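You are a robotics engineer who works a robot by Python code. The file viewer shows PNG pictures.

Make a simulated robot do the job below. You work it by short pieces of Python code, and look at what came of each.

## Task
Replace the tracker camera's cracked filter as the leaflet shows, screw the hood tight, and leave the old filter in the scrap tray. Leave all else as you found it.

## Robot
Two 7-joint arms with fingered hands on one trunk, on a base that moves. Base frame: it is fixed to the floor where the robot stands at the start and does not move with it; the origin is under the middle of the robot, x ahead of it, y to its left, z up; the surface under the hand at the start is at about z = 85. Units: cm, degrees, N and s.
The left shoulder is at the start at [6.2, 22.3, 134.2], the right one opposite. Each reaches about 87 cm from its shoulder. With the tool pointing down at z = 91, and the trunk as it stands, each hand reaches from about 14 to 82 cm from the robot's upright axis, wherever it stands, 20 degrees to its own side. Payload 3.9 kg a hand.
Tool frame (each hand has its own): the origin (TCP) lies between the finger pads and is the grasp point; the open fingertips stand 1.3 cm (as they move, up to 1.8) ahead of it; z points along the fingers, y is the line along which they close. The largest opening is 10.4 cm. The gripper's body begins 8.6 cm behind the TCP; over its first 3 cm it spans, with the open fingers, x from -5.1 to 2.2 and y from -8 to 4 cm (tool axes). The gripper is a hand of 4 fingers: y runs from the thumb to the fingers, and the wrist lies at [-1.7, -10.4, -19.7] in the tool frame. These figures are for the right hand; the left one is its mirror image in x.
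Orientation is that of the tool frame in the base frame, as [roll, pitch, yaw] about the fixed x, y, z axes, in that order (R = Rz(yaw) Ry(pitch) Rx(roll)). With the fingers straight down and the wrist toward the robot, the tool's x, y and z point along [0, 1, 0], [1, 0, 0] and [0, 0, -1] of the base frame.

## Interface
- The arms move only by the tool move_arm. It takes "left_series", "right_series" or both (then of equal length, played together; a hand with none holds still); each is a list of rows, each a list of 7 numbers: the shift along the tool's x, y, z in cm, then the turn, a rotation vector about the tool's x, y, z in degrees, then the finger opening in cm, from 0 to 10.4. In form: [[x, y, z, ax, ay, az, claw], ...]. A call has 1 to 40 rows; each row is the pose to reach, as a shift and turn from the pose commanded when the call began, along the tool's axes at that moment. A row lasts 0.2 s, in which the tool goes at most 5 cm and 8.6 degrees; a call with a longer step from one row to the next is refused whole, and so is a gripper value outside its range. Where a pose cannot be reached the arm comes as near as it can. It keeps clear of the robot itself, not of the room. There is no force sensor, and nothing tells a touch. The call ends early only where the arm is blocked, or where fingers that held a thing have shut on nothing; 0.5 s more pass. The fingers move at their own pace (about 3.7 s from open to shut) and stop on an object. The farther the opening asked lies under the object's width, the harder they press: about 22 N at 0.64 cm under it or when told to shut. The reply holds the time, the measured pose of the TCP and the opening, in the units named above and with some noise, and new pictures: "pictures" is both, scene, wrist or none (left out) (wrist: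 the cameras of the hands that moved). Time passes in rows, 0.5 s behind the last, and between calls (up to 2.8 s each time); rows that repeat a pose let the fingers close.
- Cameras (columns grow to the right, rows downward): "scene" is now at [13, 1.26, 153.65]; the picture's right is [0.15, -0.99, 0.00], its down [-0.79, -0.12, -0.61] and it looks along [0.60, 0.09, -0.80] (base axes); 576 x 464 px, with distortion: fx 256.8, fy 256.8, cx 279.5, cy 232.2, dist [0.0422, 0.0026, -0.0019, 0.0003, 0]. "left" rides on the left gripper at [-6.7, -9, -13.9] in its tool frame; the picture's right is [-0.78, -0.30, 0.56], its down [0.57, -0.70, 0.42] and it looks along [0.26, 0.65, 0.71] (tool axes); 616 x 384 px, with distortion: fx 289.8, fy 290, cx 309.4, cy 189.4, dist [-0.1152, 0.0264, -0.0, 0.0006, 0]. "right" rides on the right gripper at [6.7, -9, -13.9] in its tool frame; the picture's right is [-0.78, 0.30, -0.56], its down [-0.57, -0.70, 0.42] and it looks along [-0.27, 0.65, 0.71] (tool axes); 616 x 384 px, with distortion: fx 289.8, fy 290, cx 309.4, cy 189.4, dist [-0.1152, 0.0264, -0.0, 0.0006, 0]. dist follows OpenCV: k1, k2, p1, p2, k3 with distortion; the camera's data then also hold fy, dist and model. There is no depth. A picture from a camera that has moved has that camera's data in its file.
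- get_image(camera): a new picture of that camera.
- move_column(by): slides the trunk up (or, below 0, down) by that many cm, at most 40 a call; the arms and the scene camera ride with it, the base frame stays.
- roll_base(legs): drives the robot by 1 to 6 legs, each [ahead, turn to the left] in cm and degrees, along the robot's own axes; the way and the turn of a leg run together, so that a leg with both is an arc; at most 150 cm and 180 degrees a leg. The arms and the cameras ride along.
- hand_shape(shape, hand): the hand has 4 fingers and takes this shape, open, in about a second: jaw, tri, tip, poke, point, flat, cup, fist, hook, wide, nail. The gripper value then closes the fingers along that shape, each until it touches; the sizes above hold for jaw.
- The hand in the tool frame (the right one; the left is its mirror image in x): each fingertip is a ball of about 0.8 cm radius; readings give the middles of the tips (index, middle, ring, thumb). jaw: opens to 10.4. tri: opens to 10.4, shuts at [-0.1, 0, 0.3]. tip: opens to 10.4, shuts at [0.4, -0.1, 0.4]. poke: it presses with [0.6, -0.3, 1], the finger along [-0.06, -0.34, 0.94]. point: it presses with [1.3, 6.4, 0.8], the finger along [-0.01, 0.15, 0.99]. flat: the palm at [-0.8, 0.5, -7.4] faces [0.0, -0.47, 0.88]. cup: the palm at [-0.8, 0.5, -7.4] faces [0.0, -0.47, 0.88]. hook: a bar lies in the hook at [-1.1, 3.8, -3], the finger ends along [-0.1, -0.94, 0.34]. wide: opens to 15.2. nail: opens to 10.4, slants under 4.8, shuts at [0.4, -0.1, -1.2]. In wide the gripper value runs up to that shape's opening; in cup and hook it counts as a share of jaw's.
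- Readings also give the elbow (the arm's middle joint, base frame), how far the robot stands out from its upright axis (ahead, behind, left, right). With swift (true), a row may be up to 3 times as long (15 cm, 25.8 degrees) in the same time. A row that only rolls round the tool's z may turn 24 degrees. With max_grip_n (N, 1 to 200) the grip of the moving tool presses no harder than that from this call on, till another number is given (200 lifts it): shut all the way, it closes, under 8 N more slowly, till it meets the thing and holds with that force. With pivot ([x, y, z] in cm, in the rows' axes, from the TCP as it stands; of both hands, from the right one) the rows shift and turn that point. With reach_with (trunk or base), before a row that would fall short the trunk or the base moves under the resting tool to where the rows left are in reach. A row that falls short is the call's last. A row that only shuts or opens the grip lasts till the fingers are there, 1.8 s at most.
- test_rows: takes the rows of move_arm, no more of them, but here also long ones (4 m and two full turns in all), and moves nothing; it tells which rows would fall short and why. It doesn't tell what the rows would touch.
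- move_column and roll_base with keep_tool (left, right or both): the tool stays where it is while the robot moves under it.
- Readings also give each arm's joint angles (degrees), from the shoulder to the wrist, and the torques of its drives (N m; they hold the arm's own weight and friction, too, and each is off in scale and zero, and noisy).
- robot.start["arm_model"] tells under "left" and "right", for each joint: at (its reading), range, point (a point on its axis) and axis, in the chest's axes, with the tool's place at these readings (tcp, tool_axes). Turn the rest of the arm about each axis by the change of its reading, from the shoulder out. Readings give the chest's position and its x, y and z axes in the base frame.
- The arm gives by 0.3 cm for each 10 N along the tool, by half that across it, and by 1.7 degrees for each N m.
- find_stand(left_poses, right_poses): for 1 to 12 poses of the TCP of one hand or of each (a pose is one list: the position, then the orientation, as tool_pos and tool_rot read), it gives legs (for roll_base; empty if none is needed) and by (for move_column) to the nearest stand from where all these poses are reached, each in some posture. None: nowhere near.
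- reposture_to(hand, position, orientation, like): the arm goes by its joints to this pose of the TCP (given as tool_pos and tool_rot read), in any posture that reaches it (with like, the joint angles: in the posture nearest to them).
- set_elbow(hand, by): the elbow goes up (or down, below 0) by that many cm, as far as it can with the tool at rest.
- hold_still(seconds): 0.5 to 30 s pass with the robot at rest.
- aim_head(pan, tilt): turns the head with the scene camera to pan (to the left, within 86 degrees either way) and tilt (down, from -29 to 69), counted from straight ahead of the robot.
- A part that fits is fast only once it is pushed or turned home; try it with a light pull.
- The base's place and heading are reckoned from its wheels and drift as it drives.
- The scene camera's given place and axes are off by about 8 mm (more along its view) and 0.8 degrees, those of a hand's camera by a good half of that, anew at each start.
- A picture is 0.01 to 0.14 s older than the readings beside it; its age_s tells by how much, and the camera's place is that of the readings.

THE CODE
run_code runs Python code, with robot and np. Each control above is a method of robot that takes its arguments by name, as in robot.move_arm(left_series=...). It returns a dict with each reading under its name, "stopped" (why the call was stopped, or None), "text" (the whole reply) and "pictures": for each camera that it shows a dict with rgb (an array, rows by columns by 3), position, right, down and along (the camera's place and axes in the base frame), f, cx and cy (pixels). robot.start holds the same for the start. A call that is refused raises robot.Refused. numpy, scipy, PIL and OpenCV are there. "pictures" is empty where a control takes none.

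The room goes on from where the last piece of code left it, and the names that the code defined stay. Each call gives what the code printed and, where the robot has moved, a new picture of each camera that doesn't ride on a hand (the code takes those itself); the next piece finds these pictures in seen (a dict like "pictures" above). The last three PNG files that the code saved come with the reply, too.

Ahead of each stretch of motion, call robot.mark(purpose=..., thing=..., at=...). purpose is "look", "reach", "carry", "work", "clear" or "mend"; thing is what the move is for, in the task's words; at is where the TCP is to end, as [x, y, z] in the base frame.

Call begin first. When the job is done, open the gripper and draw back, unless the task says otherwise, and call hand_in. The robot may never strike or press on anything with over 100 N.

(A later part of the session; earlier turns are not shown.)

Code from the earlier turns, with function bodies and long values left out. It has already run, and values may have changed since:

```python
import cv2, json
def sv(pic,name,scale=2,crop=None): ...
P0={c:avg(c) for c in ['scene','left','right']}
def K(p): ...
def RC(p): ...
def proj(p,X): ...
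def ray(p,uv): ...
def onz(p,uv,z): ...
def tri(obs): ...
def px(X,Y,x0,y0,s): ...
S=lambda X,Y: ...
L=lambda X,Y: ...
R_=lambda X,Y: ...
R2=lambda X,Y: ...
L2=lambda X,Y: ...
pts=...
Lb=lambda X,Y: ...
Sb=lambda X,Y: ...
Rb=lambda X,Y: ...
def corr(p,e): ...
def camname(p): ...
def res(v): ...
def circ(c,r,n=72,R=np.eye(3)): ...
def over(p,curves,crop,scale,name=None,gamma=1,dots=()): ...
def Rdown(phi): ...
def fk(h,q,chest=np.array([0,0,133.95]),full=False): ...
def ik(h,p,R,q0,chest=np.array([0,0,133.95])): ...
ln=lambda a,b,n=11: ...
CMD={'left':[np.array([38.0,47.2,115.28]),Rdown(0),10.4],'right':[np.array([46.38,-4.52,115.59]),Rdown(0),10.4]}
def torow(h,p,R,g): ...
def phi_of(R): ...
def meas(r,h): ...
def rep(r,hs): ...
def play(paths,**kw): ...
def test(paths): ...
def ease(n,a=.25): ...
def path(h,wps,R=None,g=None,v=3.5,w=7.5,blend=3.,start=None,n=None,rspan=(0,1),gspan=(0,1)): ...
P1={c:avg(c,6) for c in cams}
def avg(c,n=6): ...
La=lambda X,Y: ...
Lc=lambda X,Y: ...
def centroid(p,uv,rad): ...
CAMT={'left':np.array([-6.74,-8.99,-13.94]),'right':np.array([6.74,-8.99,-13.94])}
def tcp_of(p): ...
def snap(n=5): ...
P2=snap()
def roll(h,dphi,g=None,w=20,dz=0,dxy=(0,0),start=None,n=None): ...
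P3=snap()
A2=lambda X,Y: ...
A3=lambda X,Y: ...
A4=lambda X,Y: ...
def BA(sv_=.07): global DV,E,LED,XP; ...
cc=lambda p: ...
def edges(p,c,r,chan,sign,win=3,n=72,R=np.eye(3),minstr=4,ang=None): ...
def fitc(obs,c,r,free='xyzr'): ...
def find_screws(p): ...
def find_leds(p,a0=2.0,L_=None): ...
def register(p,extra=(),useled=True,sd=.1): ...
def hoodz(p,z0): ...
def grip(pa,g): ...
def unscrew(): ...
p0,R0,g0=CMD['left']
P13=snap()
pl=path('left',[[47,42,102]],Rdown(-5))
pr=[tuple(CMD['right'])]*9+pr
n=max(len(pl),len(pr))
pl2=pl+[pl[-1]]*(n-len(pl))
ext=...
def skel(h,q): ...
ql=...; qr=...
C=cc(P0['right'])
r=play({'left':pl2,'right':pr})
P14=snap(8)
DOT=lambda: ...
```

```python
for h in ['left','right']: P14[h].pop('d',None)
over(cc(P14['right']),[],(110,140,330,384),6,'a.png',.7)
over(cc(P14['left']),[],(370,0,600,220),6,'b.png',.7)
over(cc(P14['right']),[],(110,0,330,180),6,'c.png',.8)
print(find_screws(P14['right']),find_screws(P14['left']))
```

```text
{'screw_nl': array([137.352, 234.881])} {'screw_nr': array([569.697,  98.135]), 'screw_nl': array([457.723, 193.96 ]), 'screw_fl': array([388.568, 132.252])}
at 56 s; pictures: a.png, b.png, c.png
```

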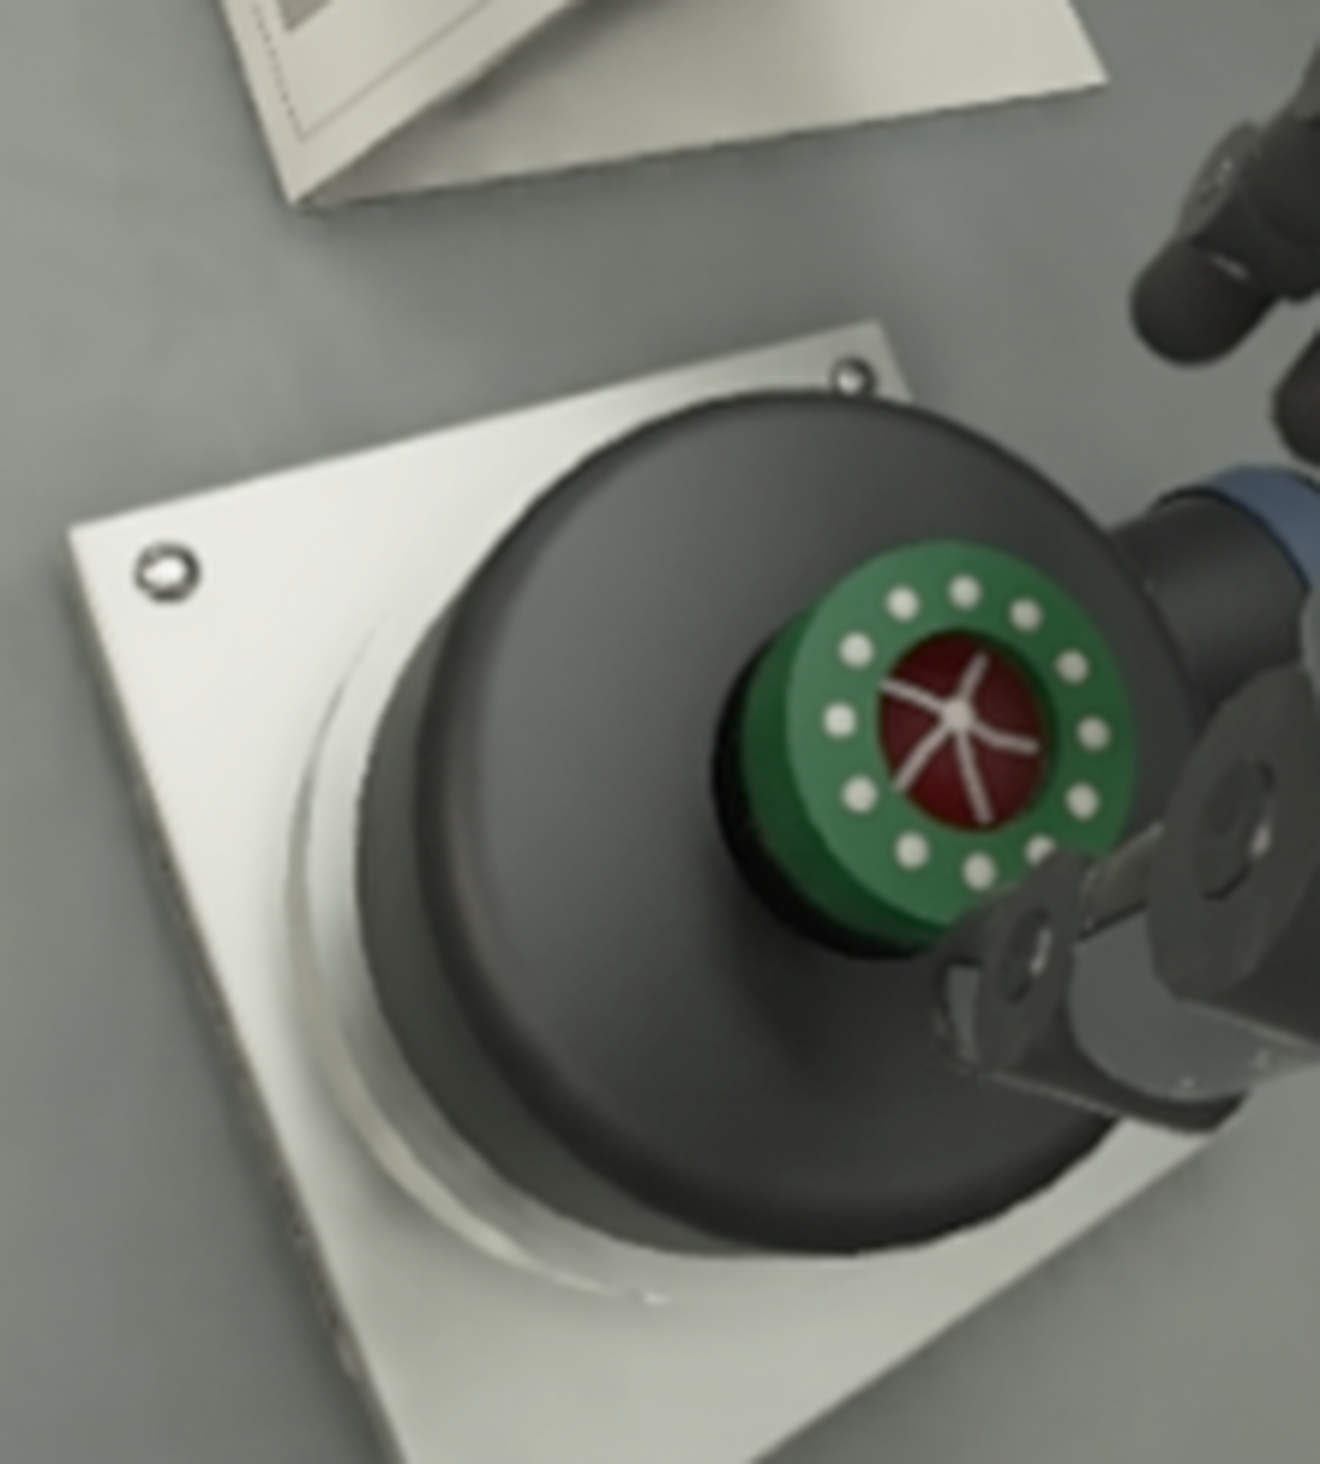

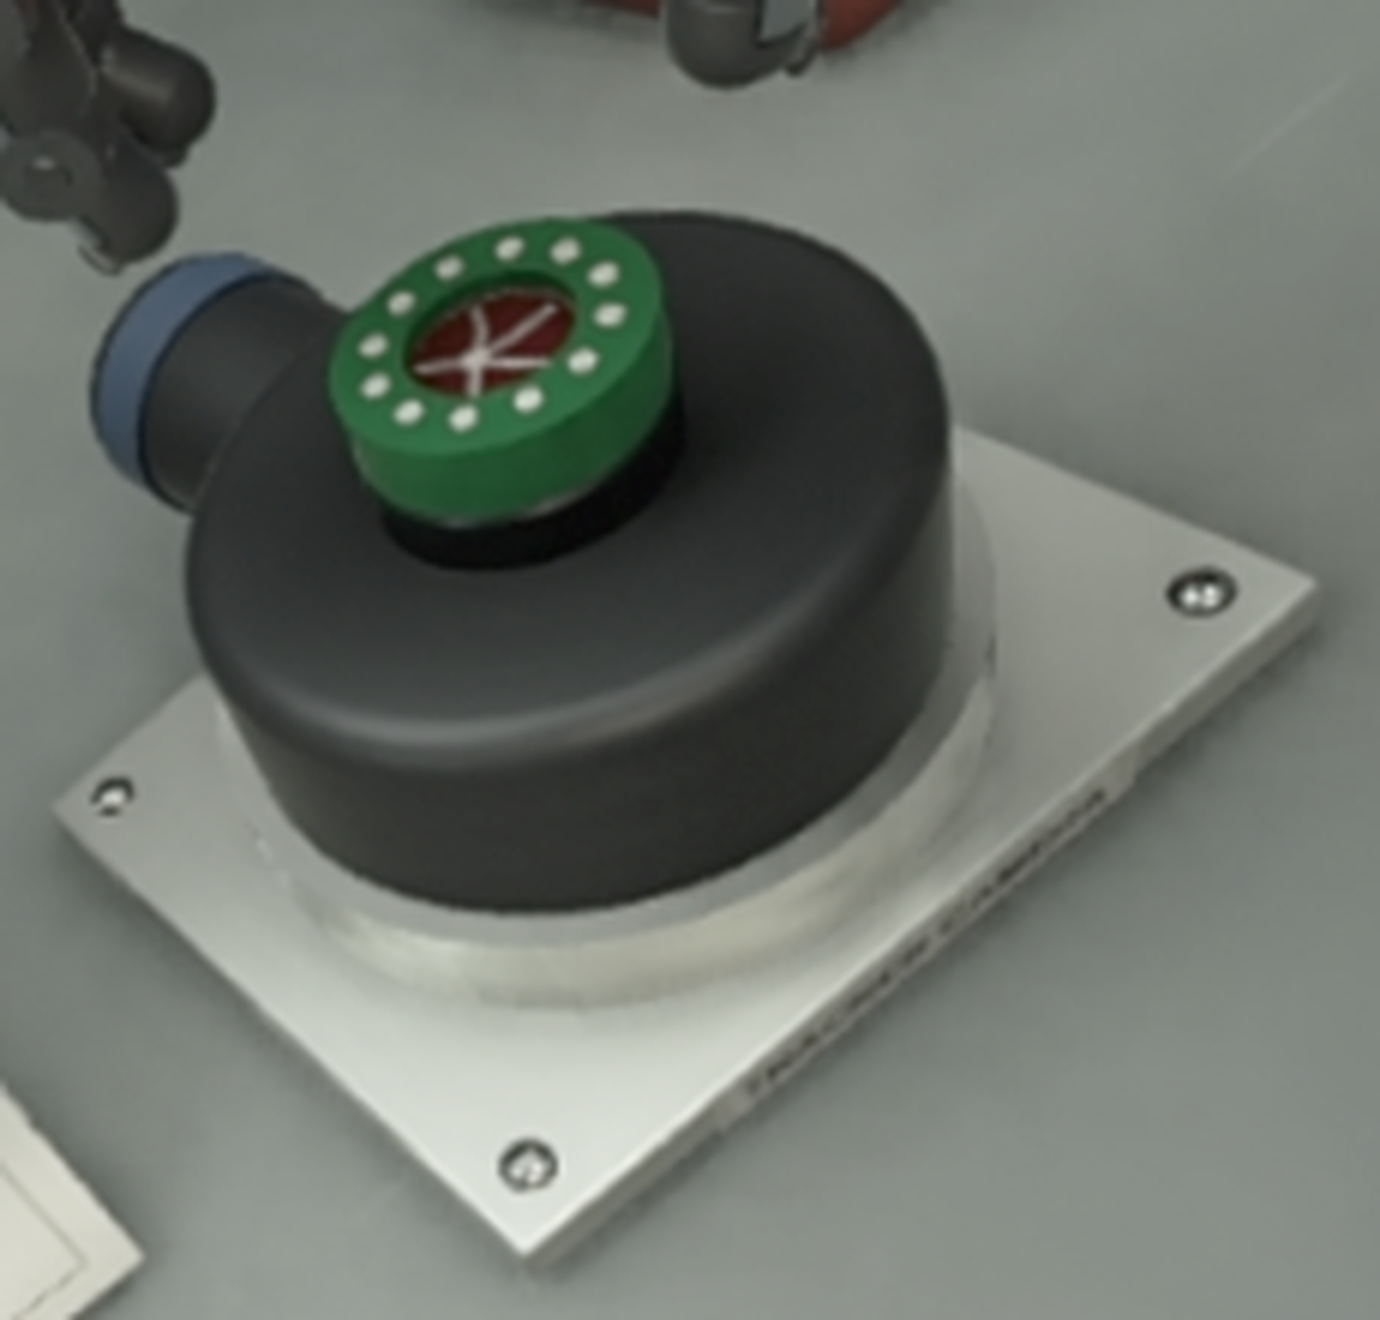

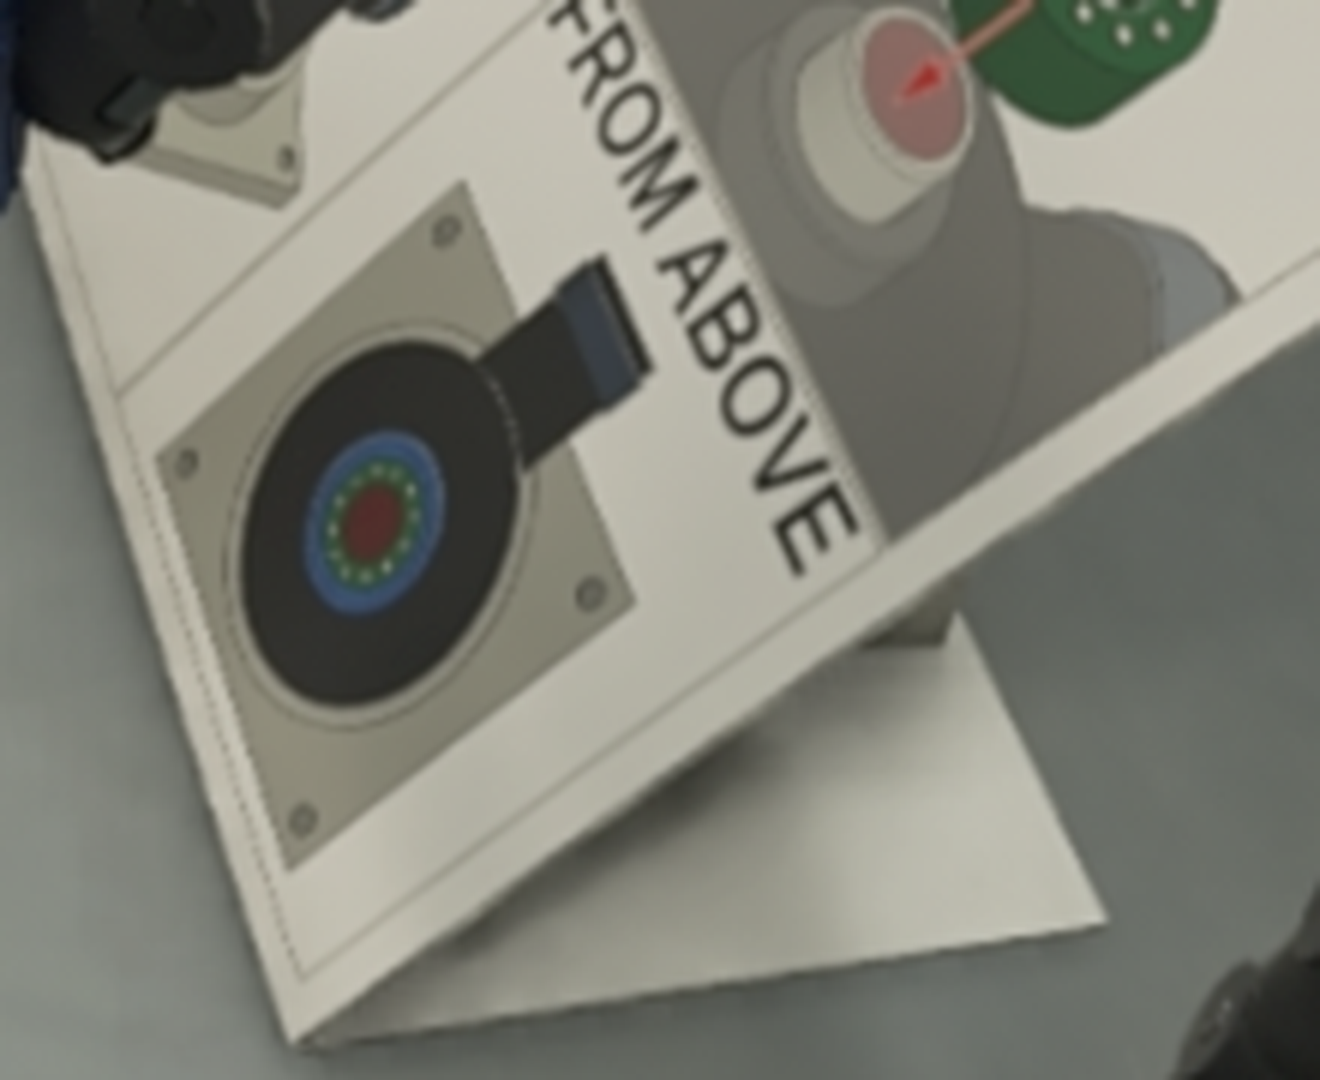

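```python
Ra=lambda X,Y:(P14['right'],px(X,Y,110,140,6)); Rc=lambda X,Y:(P14['right'],px(X,Y,110,0,6)); Ld=lambda X,Y:(P14['left'],px(X,Y,370,0,6))
pts['screw_nl']+=[Ra(167,572),Ld(528,1166)]; pts['screw_fl']+=[Ra(853,381),Ld(112,796)]; pts['screw_nr']+=[Ld(1201,592)]
pts['corner_nl']+=[Ra(68,529),Ld(525,1255)]; pts['corner_fl']+=[Ra(877,320),Ld(50,807)]; pts['corner_nr']+=[Ld(1320,582)]
pts['leafbase']+=[Ra(1110,81)]; pts['leafcorner']+=[Ra(292,206),Ld(146,1257)]; pts['leafdot']+=[Rc(373,522)]; pts['leafarrow']+=[Rc(924,81)]
pts['crack2']=[Ra(958,714),Ld(477,358)]
BA()
AX=LED[:2].copy()
lo=[(P14['right'],np.array([centroid(*Ra(*q),3.5) for q in [(964,592),(1025,613),(1072,666),(1093,733),(1081,801),(979,871),(911,851),(859,795),(840,720),(856,650),(903,603)]])),
    (P14['left'],np.array([centroid(*Ld(*q),3) for q in [(510,248),(565,250),(603,273),(609,314),(582,360),(527,400),(462,418),(408,412),(376,385),(373,345),(400,302),(449,267)]]))]
v=fitc(lo,LED[:3],1.73); print('ring leds',v); rc=v[0]
G=[-.5,1,-.5]
o=[(P14['right'],edges(P14['right'],[rc[0],rc[1],95.6],2.4,G,-1,ang=(-40,90),n=30)),(P14['left'],edges(P14['left'],[rc[0],rc[1],95.6],2.4,G,-1,ang=(-110,50),n=30))]
print('ring top',fitc(o,[rc[0],rc[1],95.6],2.4,'zr'))
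o=[(P14['right'],edges(P14['right'],[rc[0],rc[1],94.1],2.4,G,-1,ang=(100,250),n=30,minstr=2)),(P14['left'],edges(P14['left'],[rc[0],rc[1],94.1],2.4,G,-1,ang=(70,230),n=30,minstr=2))]
print('ring bottom',fitc(o,[rc[0],rc[1],94.1],2.4,'zr'))
W=[.33,.33,.33]
o=[(P14['right'],edges(P14['right'],[*AX,93.1],2.4,W,1,ang=(110,250),n=30,minstr=2)),(P14['left'],edges(P14['left'],[*AX,93.1],2.4,W,1,ang=(70,230),n=30,minstr=2))]
print('mount foot',fitc(o,[*AX,93.1],2.4,'zr'),fitc(o,[*AX,93.1],2.4))
RD=[1,-.5,-.5]; nf=XP['newf']
o=[(p,edges(p,nf,1.3,RD,-1,n=30,minstr=2)) for p in (P0['right'],P1['left'],P2['left'],P3['left'])]
print('new filter glass',fitc(o,nf,1.3))
cvv=[circ([rc[0],rc[1],95.6],2.4),circ([rc[0],rc[1],94.1],2.4),circ([*AX,93.1],2.4)]
over(cc(P14['right']),cvv,(200,210,330,320),10,'a.png',.6)
over(cc(P14['left']),cvv,(400,10,510,110),10,'b.png',.6)
over(cc(P2['left']),[circ(nf,1.55),circ([nf[0],nf[1],XP['card1'][2]],1.55)],(290,45,380,125),12,'c.png',.8)
```

```text
scene rms 0.14 [-0.006  0.003 -0.005  0.006 -0.009 -0.003]
left rms 0.09 [-0.019  0.018  0.004 -0.006 -0.023  0.029]
   led 0.08 2.249851058260338
right rms 0.16 [ 0.015 -0.065 -0.001  0.019  0.015  0.021]
   led 0.11 1.9031241352485688
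left rms 0.16 [ 0.001 -0.009  0.042 -0.007  0.007  0.037]
   led 0.07 1.9454742305928736
left rms 0.15 [ 0.08   0.092 -0.067 -0.047  0.014 -0.018]
   led 0.06 1.9982025156214176
left rms 0.1 [ 0.033 -0.038  0.038  0.008 -0.012 -0.045]
   led 0.09 1.7660743254360571
left rms 0.18 [-0.023  0.041  0.005 -0.005  0.033  0.025]
   led 0.16 2.2036293338462984
left rms 0.1 [-0.054 -0.078 -0.022  0.034 -0.017 -0.036]
right rms 0.19 [ 0.002  0.068 -0.009 -0.033 -0.019 -0.008]
47.28288465929969
[[-0.317  0.162 -0.632  0.299 -0.449 -0.175]
 [ 0.305  0.461 -0.032 -0.431  0.036 -0.137]
 [ 0.312  0.06  -0.402 -0.255 -0.066  0.244]]
zt zc zs zp led [85.115 85.649 86.256 86.093 56.979 24.187 95.725  1.736] 
sd [0.278 0.237 0.229 0.229 0.04  0.04  0.223 0.005]
crack [57.119 24.377 95.266]
screw_nr [50.93  16.685 86.257]
screw_nl [50.41  31.264 86.257]
screw_fr [63.551 17.102 86.254]
corner_nr [49.843 15.507 86.09 ]
newf [50.082 -0.042 87.182]
card1 [54.228  3.075 85.646]
card2 [54.497 -4.938 85.648]
card3 [46.512 -5.201 85.653]
card4 [46.212  2.796 85.649]
leafbase [73.299 37.748 85.368]
leafcorner [54.061 37.381 85.504]
leaftop [ 69.391  37.709 111.329]
leafdot [56.593 45.036 90.234]
leafarrow [ 62.669  45.14  100.831]
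corner_fr [64.691 16.053 86.093]
corner_nl [49.242 32.333 86.092]
screw_fl [63.01  31.709 86.254]
corner_fl [64.094 32.854 86.097]
crack2 [57.054 24.46  95.331]
ring leds (array([56.933, 24.231, 95.735,  1.752]), np.float64(0.007), 23)
ring top (array([56.933, 24.231, 95.644,  2.438]), np.float64(0.014), 60)
ring bottom (array([56.933, 24.231, 94.311,  2.408]), np.float64(0.012), 60)
mount foot (array([56.979, 24.187, 92.993,  2.443]), np.float64(0.012), 60) (array([56.959, 24.185, 93.002,  2.435]), np.float64(0.011), 60)
new filter glass (array([50.1  , -0.09 , 87.146,  1.217]), np.float64(0.022), 120)
at 56 s; pictures: a.png, b.png, c.png
```

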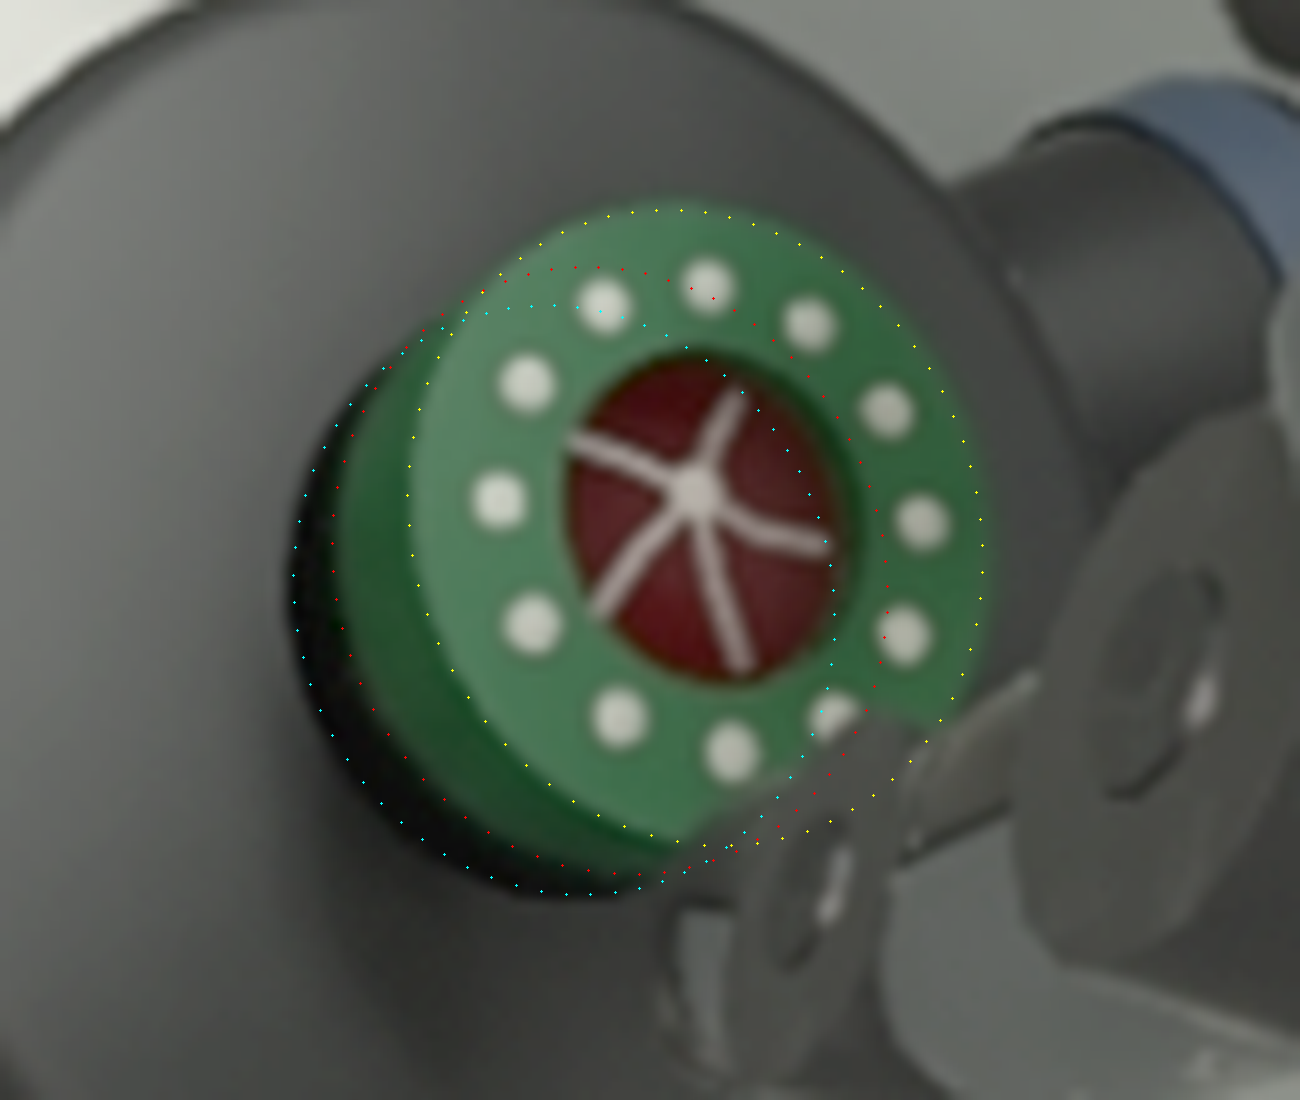

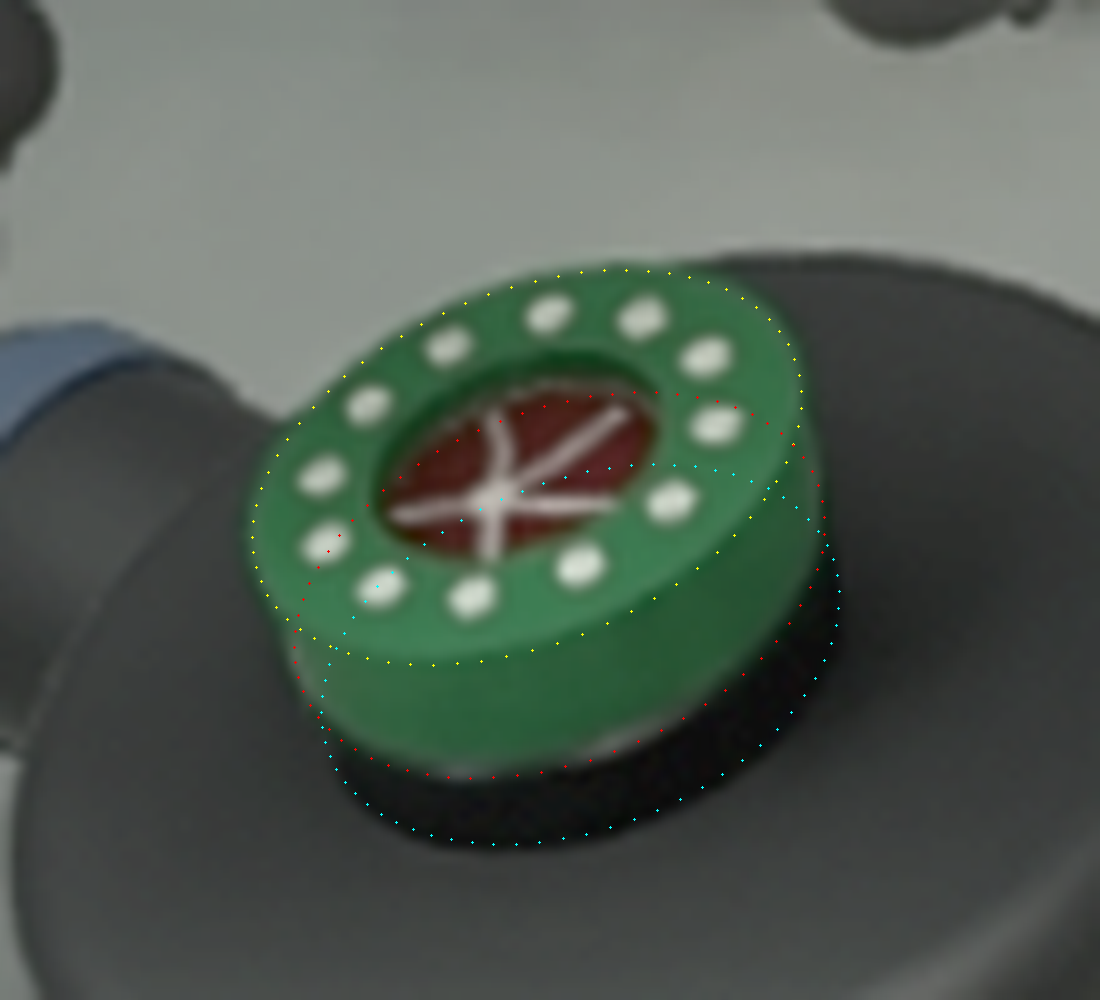

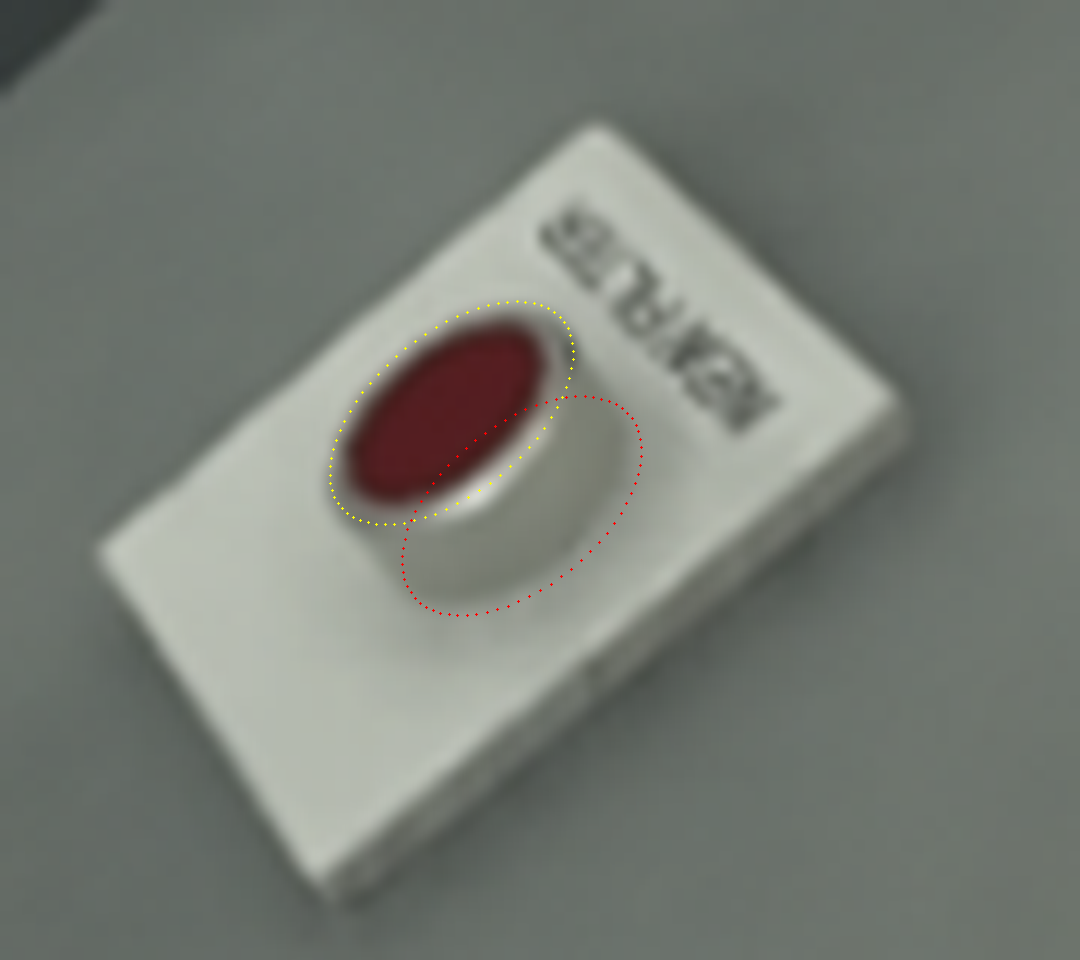

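```python
def TCP(p): return tcp_of(corr(p,p.get('d',np.zeros(6))))
T,R=TCP(P14['right']); print(T)
X,e=tri([(cc(p),uv) for p,uv in [Ra(1190,306),Ld(122,207)]]); print(R.T@(X-T),e, 10/290*np.linalg.norm(X-P14['right']['position']))
tips=np.array(r['right_fingertips'])@R.T+T
over(cc(P14['right']),[circ(t,.65,R=RC(P14['right'])) for t in tips[[0,1,3]]],(250,140,400,340),7,'a.png',.45)
over(cc(P14['left']),[circ(t,.65,R=RC(P14['left'])) for t in tips[[0,1,3]]],(340,0,520,70),8,'b.png',.45)
```

```text
[ 56.95   24.209 100.501]
[1.144 3.954 0.358] [array([ 0.5, -0.5]), array([0.5, 0.2])] 0.6922156635942025
at 56 s; pictures: a.png, b.png
```

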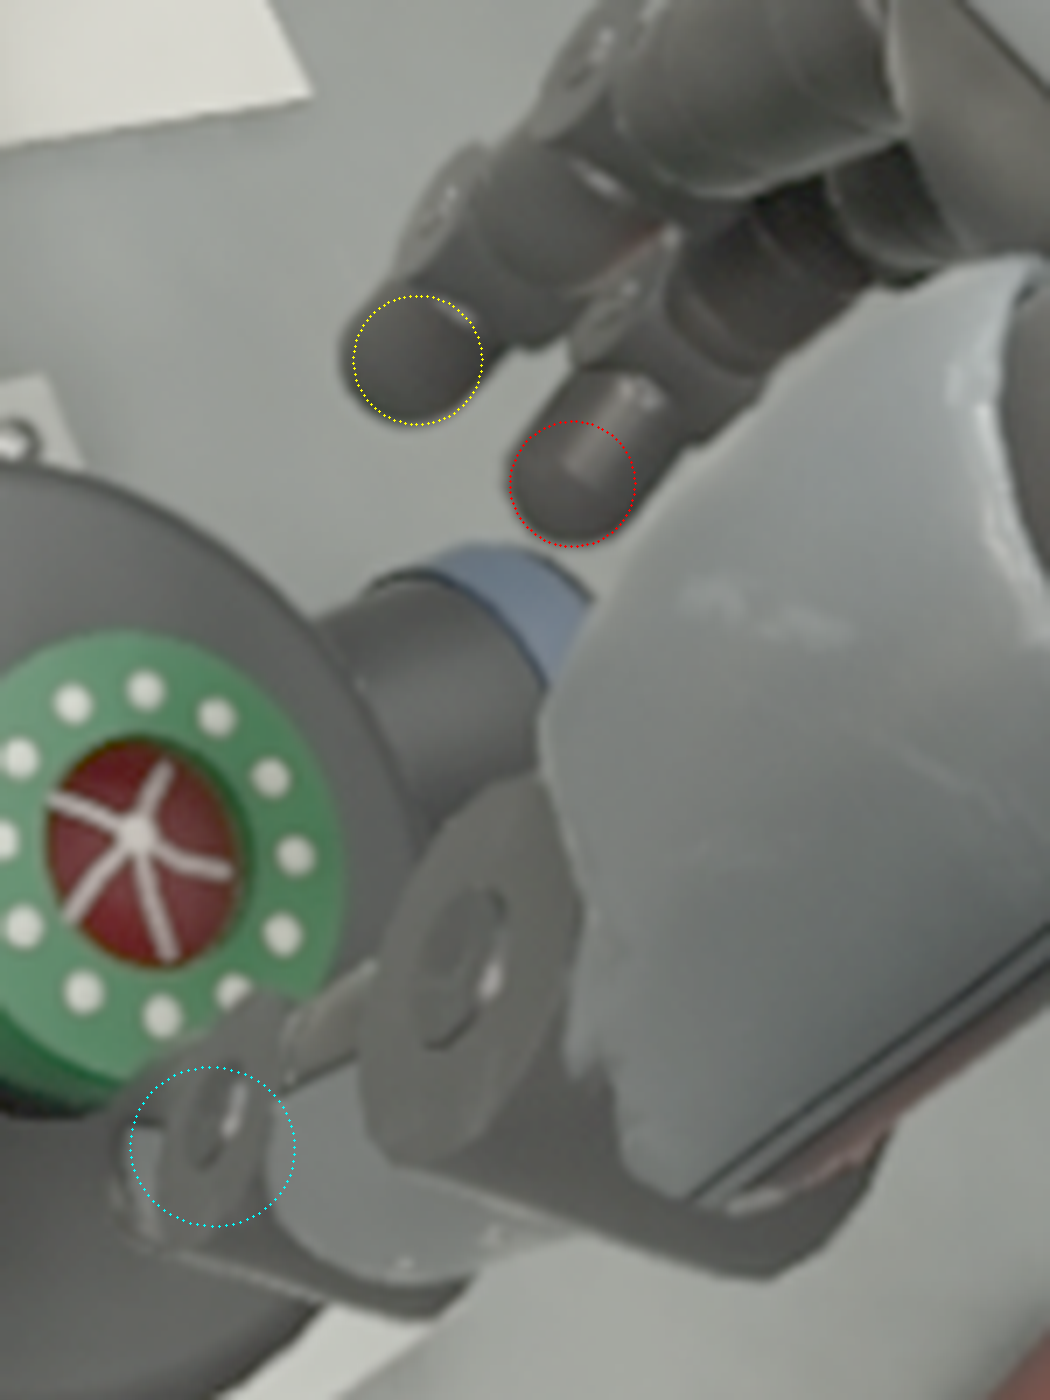

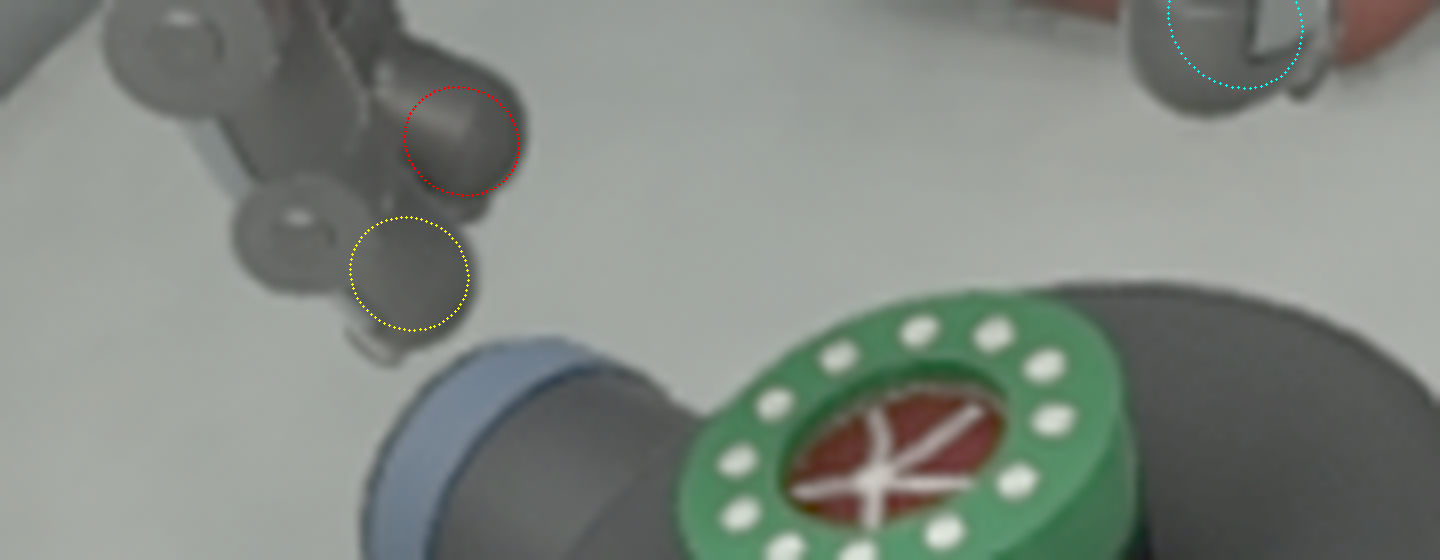

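```python
Rw=Rdown(40); tg=np.array([rc[0],rc[1],95.45])-.08*Rw[:,1]+[.04,0,0]
robot.mark(purpose='reach',thing='green lamp ring',at=tg.round(2).tolist())
pa=grip(path('right',[tg],g=6.0,v=1.8),2.8)
r=play({'right':pa},max_grip_n=10)
P15=snap(6)
def refine_corner(p,uv):
    g=np.asarray(p['rgb']).astype(np.float32).mean(2).astype(np.float32)
    return cv2.cornerSubPix(g,np.array([[uv]],np.float32),(4,4),(-1,-1),(3,30,.01))[0,0].astype(float)
def reg2(p,corners=(),sd=.08,extra=()):
    p.pop('d',None); ex=list(extra)
    for k in corners:
        uv=proj(cc(p),XP[k])[0]
        if 6<uv[0]<610 and 6<uv[1]<378:
            q=refine_corner(p,uv)
            if 1e-3<np.linalg.norm(q-uv)<3: ex.append((XP[k],q))
    register(p,ex,useled=False,sd=sd)
reg2(P15['left']); reg2(P15['right'],['corner_nl','leafbase','leafcorner'])
over(cc(P15['right']),cvv,(110,110,400,384),5,'a.png',.6,dots=DOT())
over(cc(P15['left']),cvv,(370,0,550,130),8,'b.png',.6)
```

```text
t 58.9 stopped None chest [-0.01, -0.02, 133.97]
  right [56.92 24.07 95.55] err [ 0.008 -0.11   0.1  ] rot err [-0.153 -0.128 -0.2  ] w 4.08
   tips [[0.9, 2.79, 0.38], [-1.07, 2.65, 0.39], [-2.97, -0.68, -5.88], [-0.03, -3.01, 0.32]]
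   q [62.6, -1.7, -75.7, 60.0, 34.7, -50.1, 45.3] tq [22.21, -1.62, 4.61, 4.89, -0.74, 0.65, -0.03]
left tcp by camera [ 46.953  42.119 101.979] err [-0.047  0.119 -0.021] [ 0.088  0.002 -0.197]
right tcp by camera [56.951 24.168 95.552] err [ 0.039 -0.011  0.102] [-0.117 -0.172 -0.044]
reg left 2 2 [-0.044 -0.099 -0.041  0.05  -0.032 -0.031] rms 0.18
reg right 1 4 [-0.006  0.06  -0.091 -0.101  0.03   0.039] rms 0.23
at 59 s; pictures: scene, a.png, b.png
```

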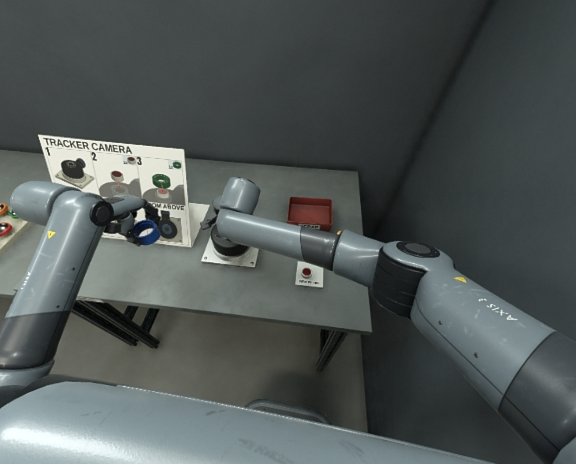

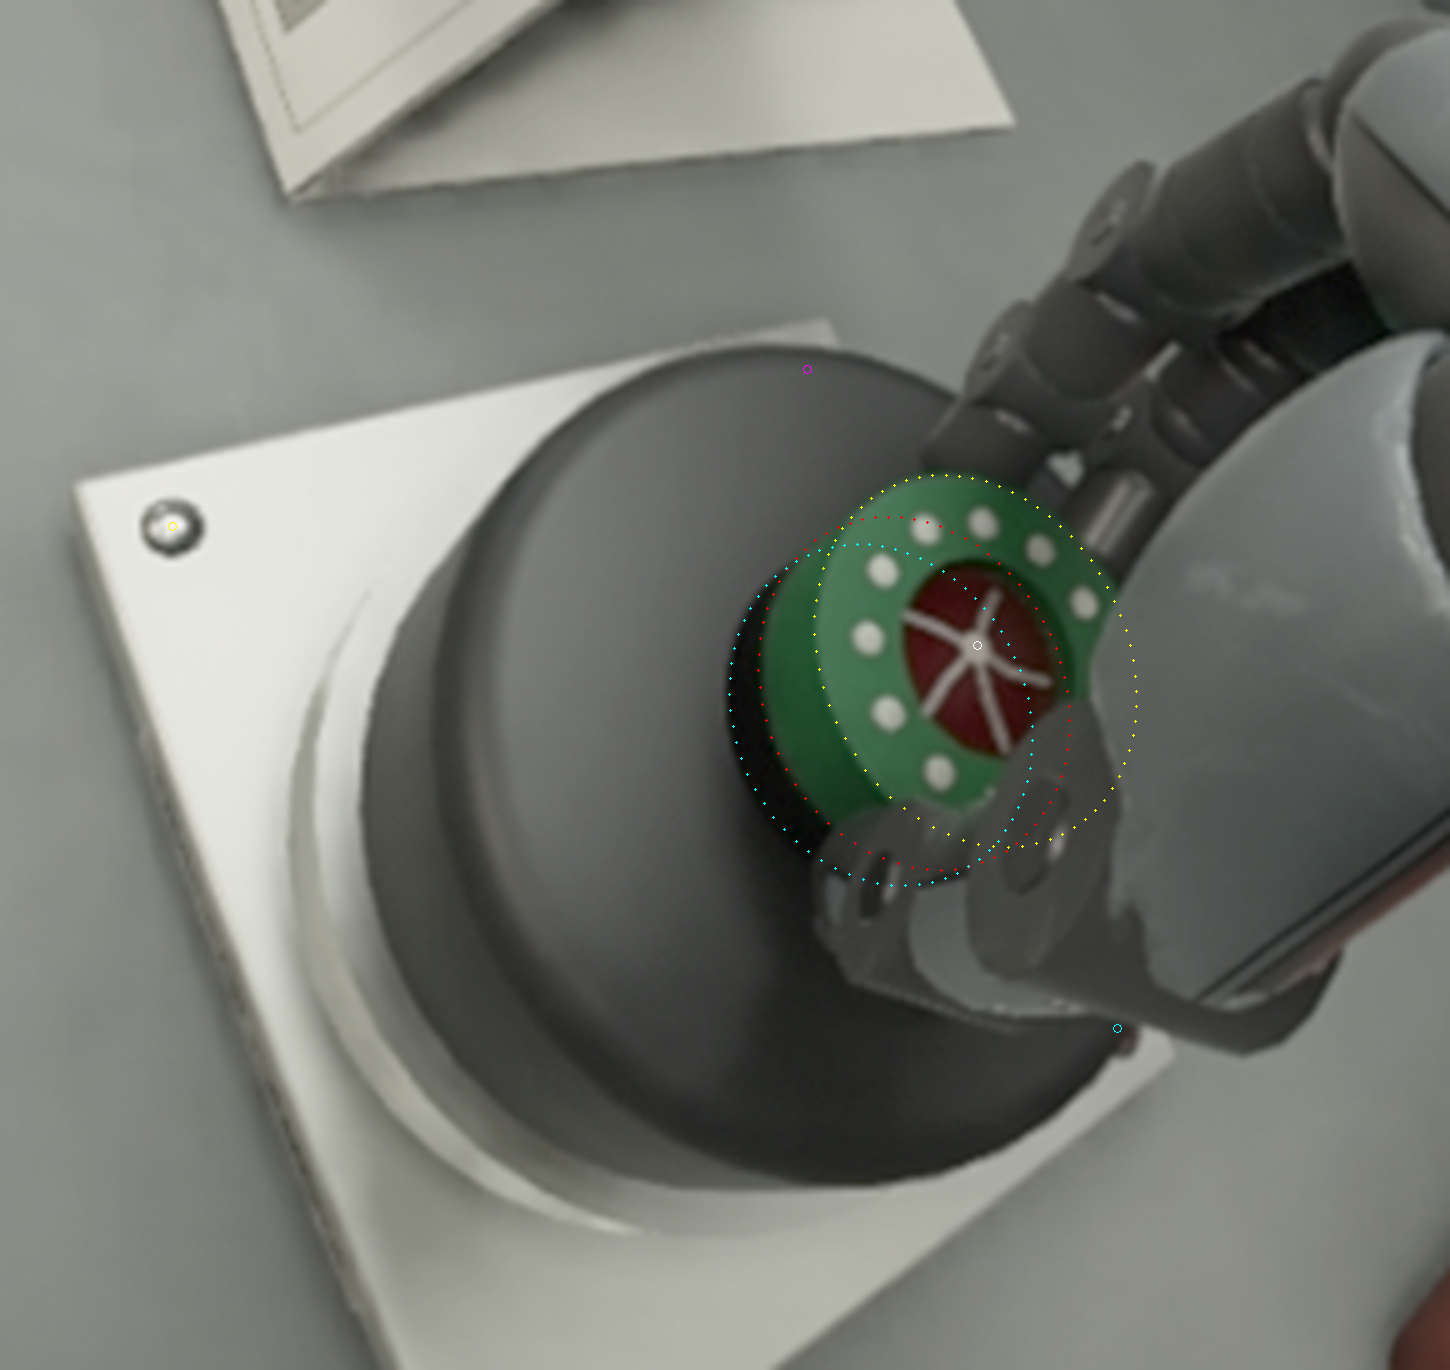

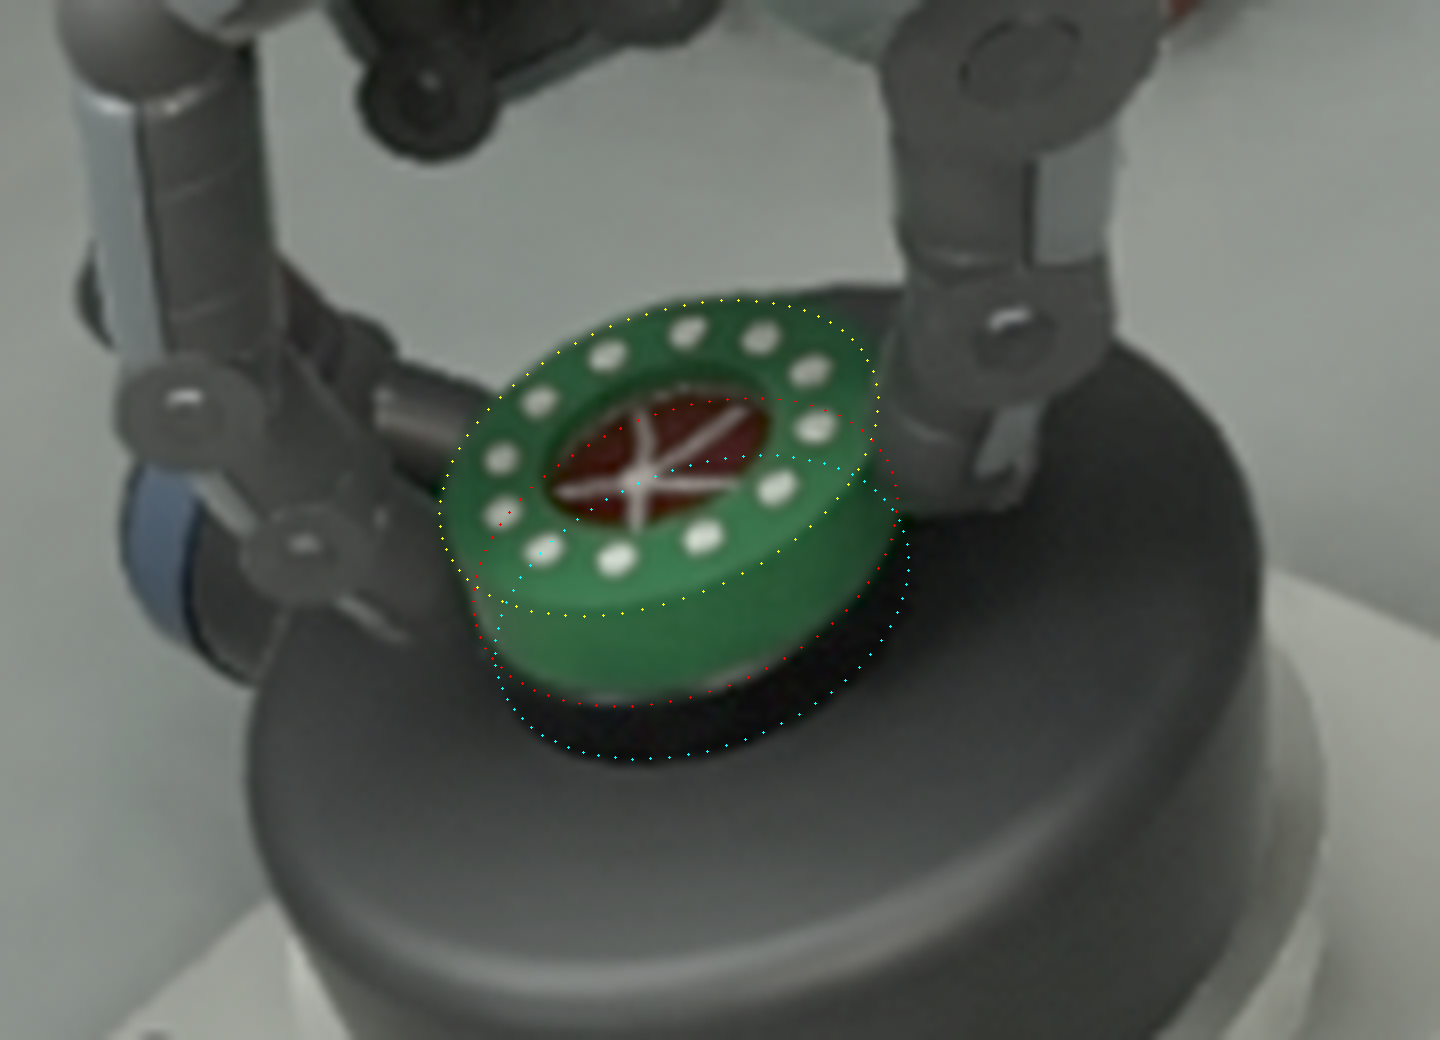

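```python
robot.mark(purpose='carry',thing='green lamp ring',at=[59,9,86.4])
r=play({'right':path('right',[CMD['right'][0]+[0,0,3.0]],v=1.0)})
P16=snap(6)
reg2(P16['left'],['corner_nl','corner_nr','leafcorner']); reg2(P16['right'],['corner_nl','leafbase','leafcorner'])
over(cc(P16['right']),[],(110,110,400,384),4,'a.png',.6,dots=DOT())
over(cc(P16['left']),[],(370,0,550,130),8,'b.png',.6)
```

```text
t 60.4 stopped None chest [0.0, -0.02, 133.97]
  right [57.02 24.15 98.4 ] err [ 0.108 -0.03  -0.05 ] rot err [-0.217 -0.052 -0.   ] w 4.04
   tips [[0.9, 2.79, 0.38], [-1.07, 2.65, 0.39], [-3.01, -0.57, -6.4], [-0.03, -3.01, 0.32]]
   q [64.1, 0.1, -73.4, 64.3, 35.6, -53.9, 44.9] tq [22.33, -0.79, 4.76, 5.07, -0.74, 0.51, -0.04]
left tcp by camera [ 46.962  42.11  101.978] err [-0.038  0.11  -0.022] [ 0.086  0.007 -0.193]
right tcp by camera [56.953 24.186 98.444] err [ 0.041  0.006 -0.006] [-0.12  -0.177 -0.055]
reg left 2 5 [ 0.003 -0.097  0.016  0.067 -0.043  0.004] rms 0.2
reg right 1 4 [-0.001  0.024 -0.021 -0.133  0.03   0.06 ] rms 0.26
at 60 s; pictures: scene, a.png, b.png
```

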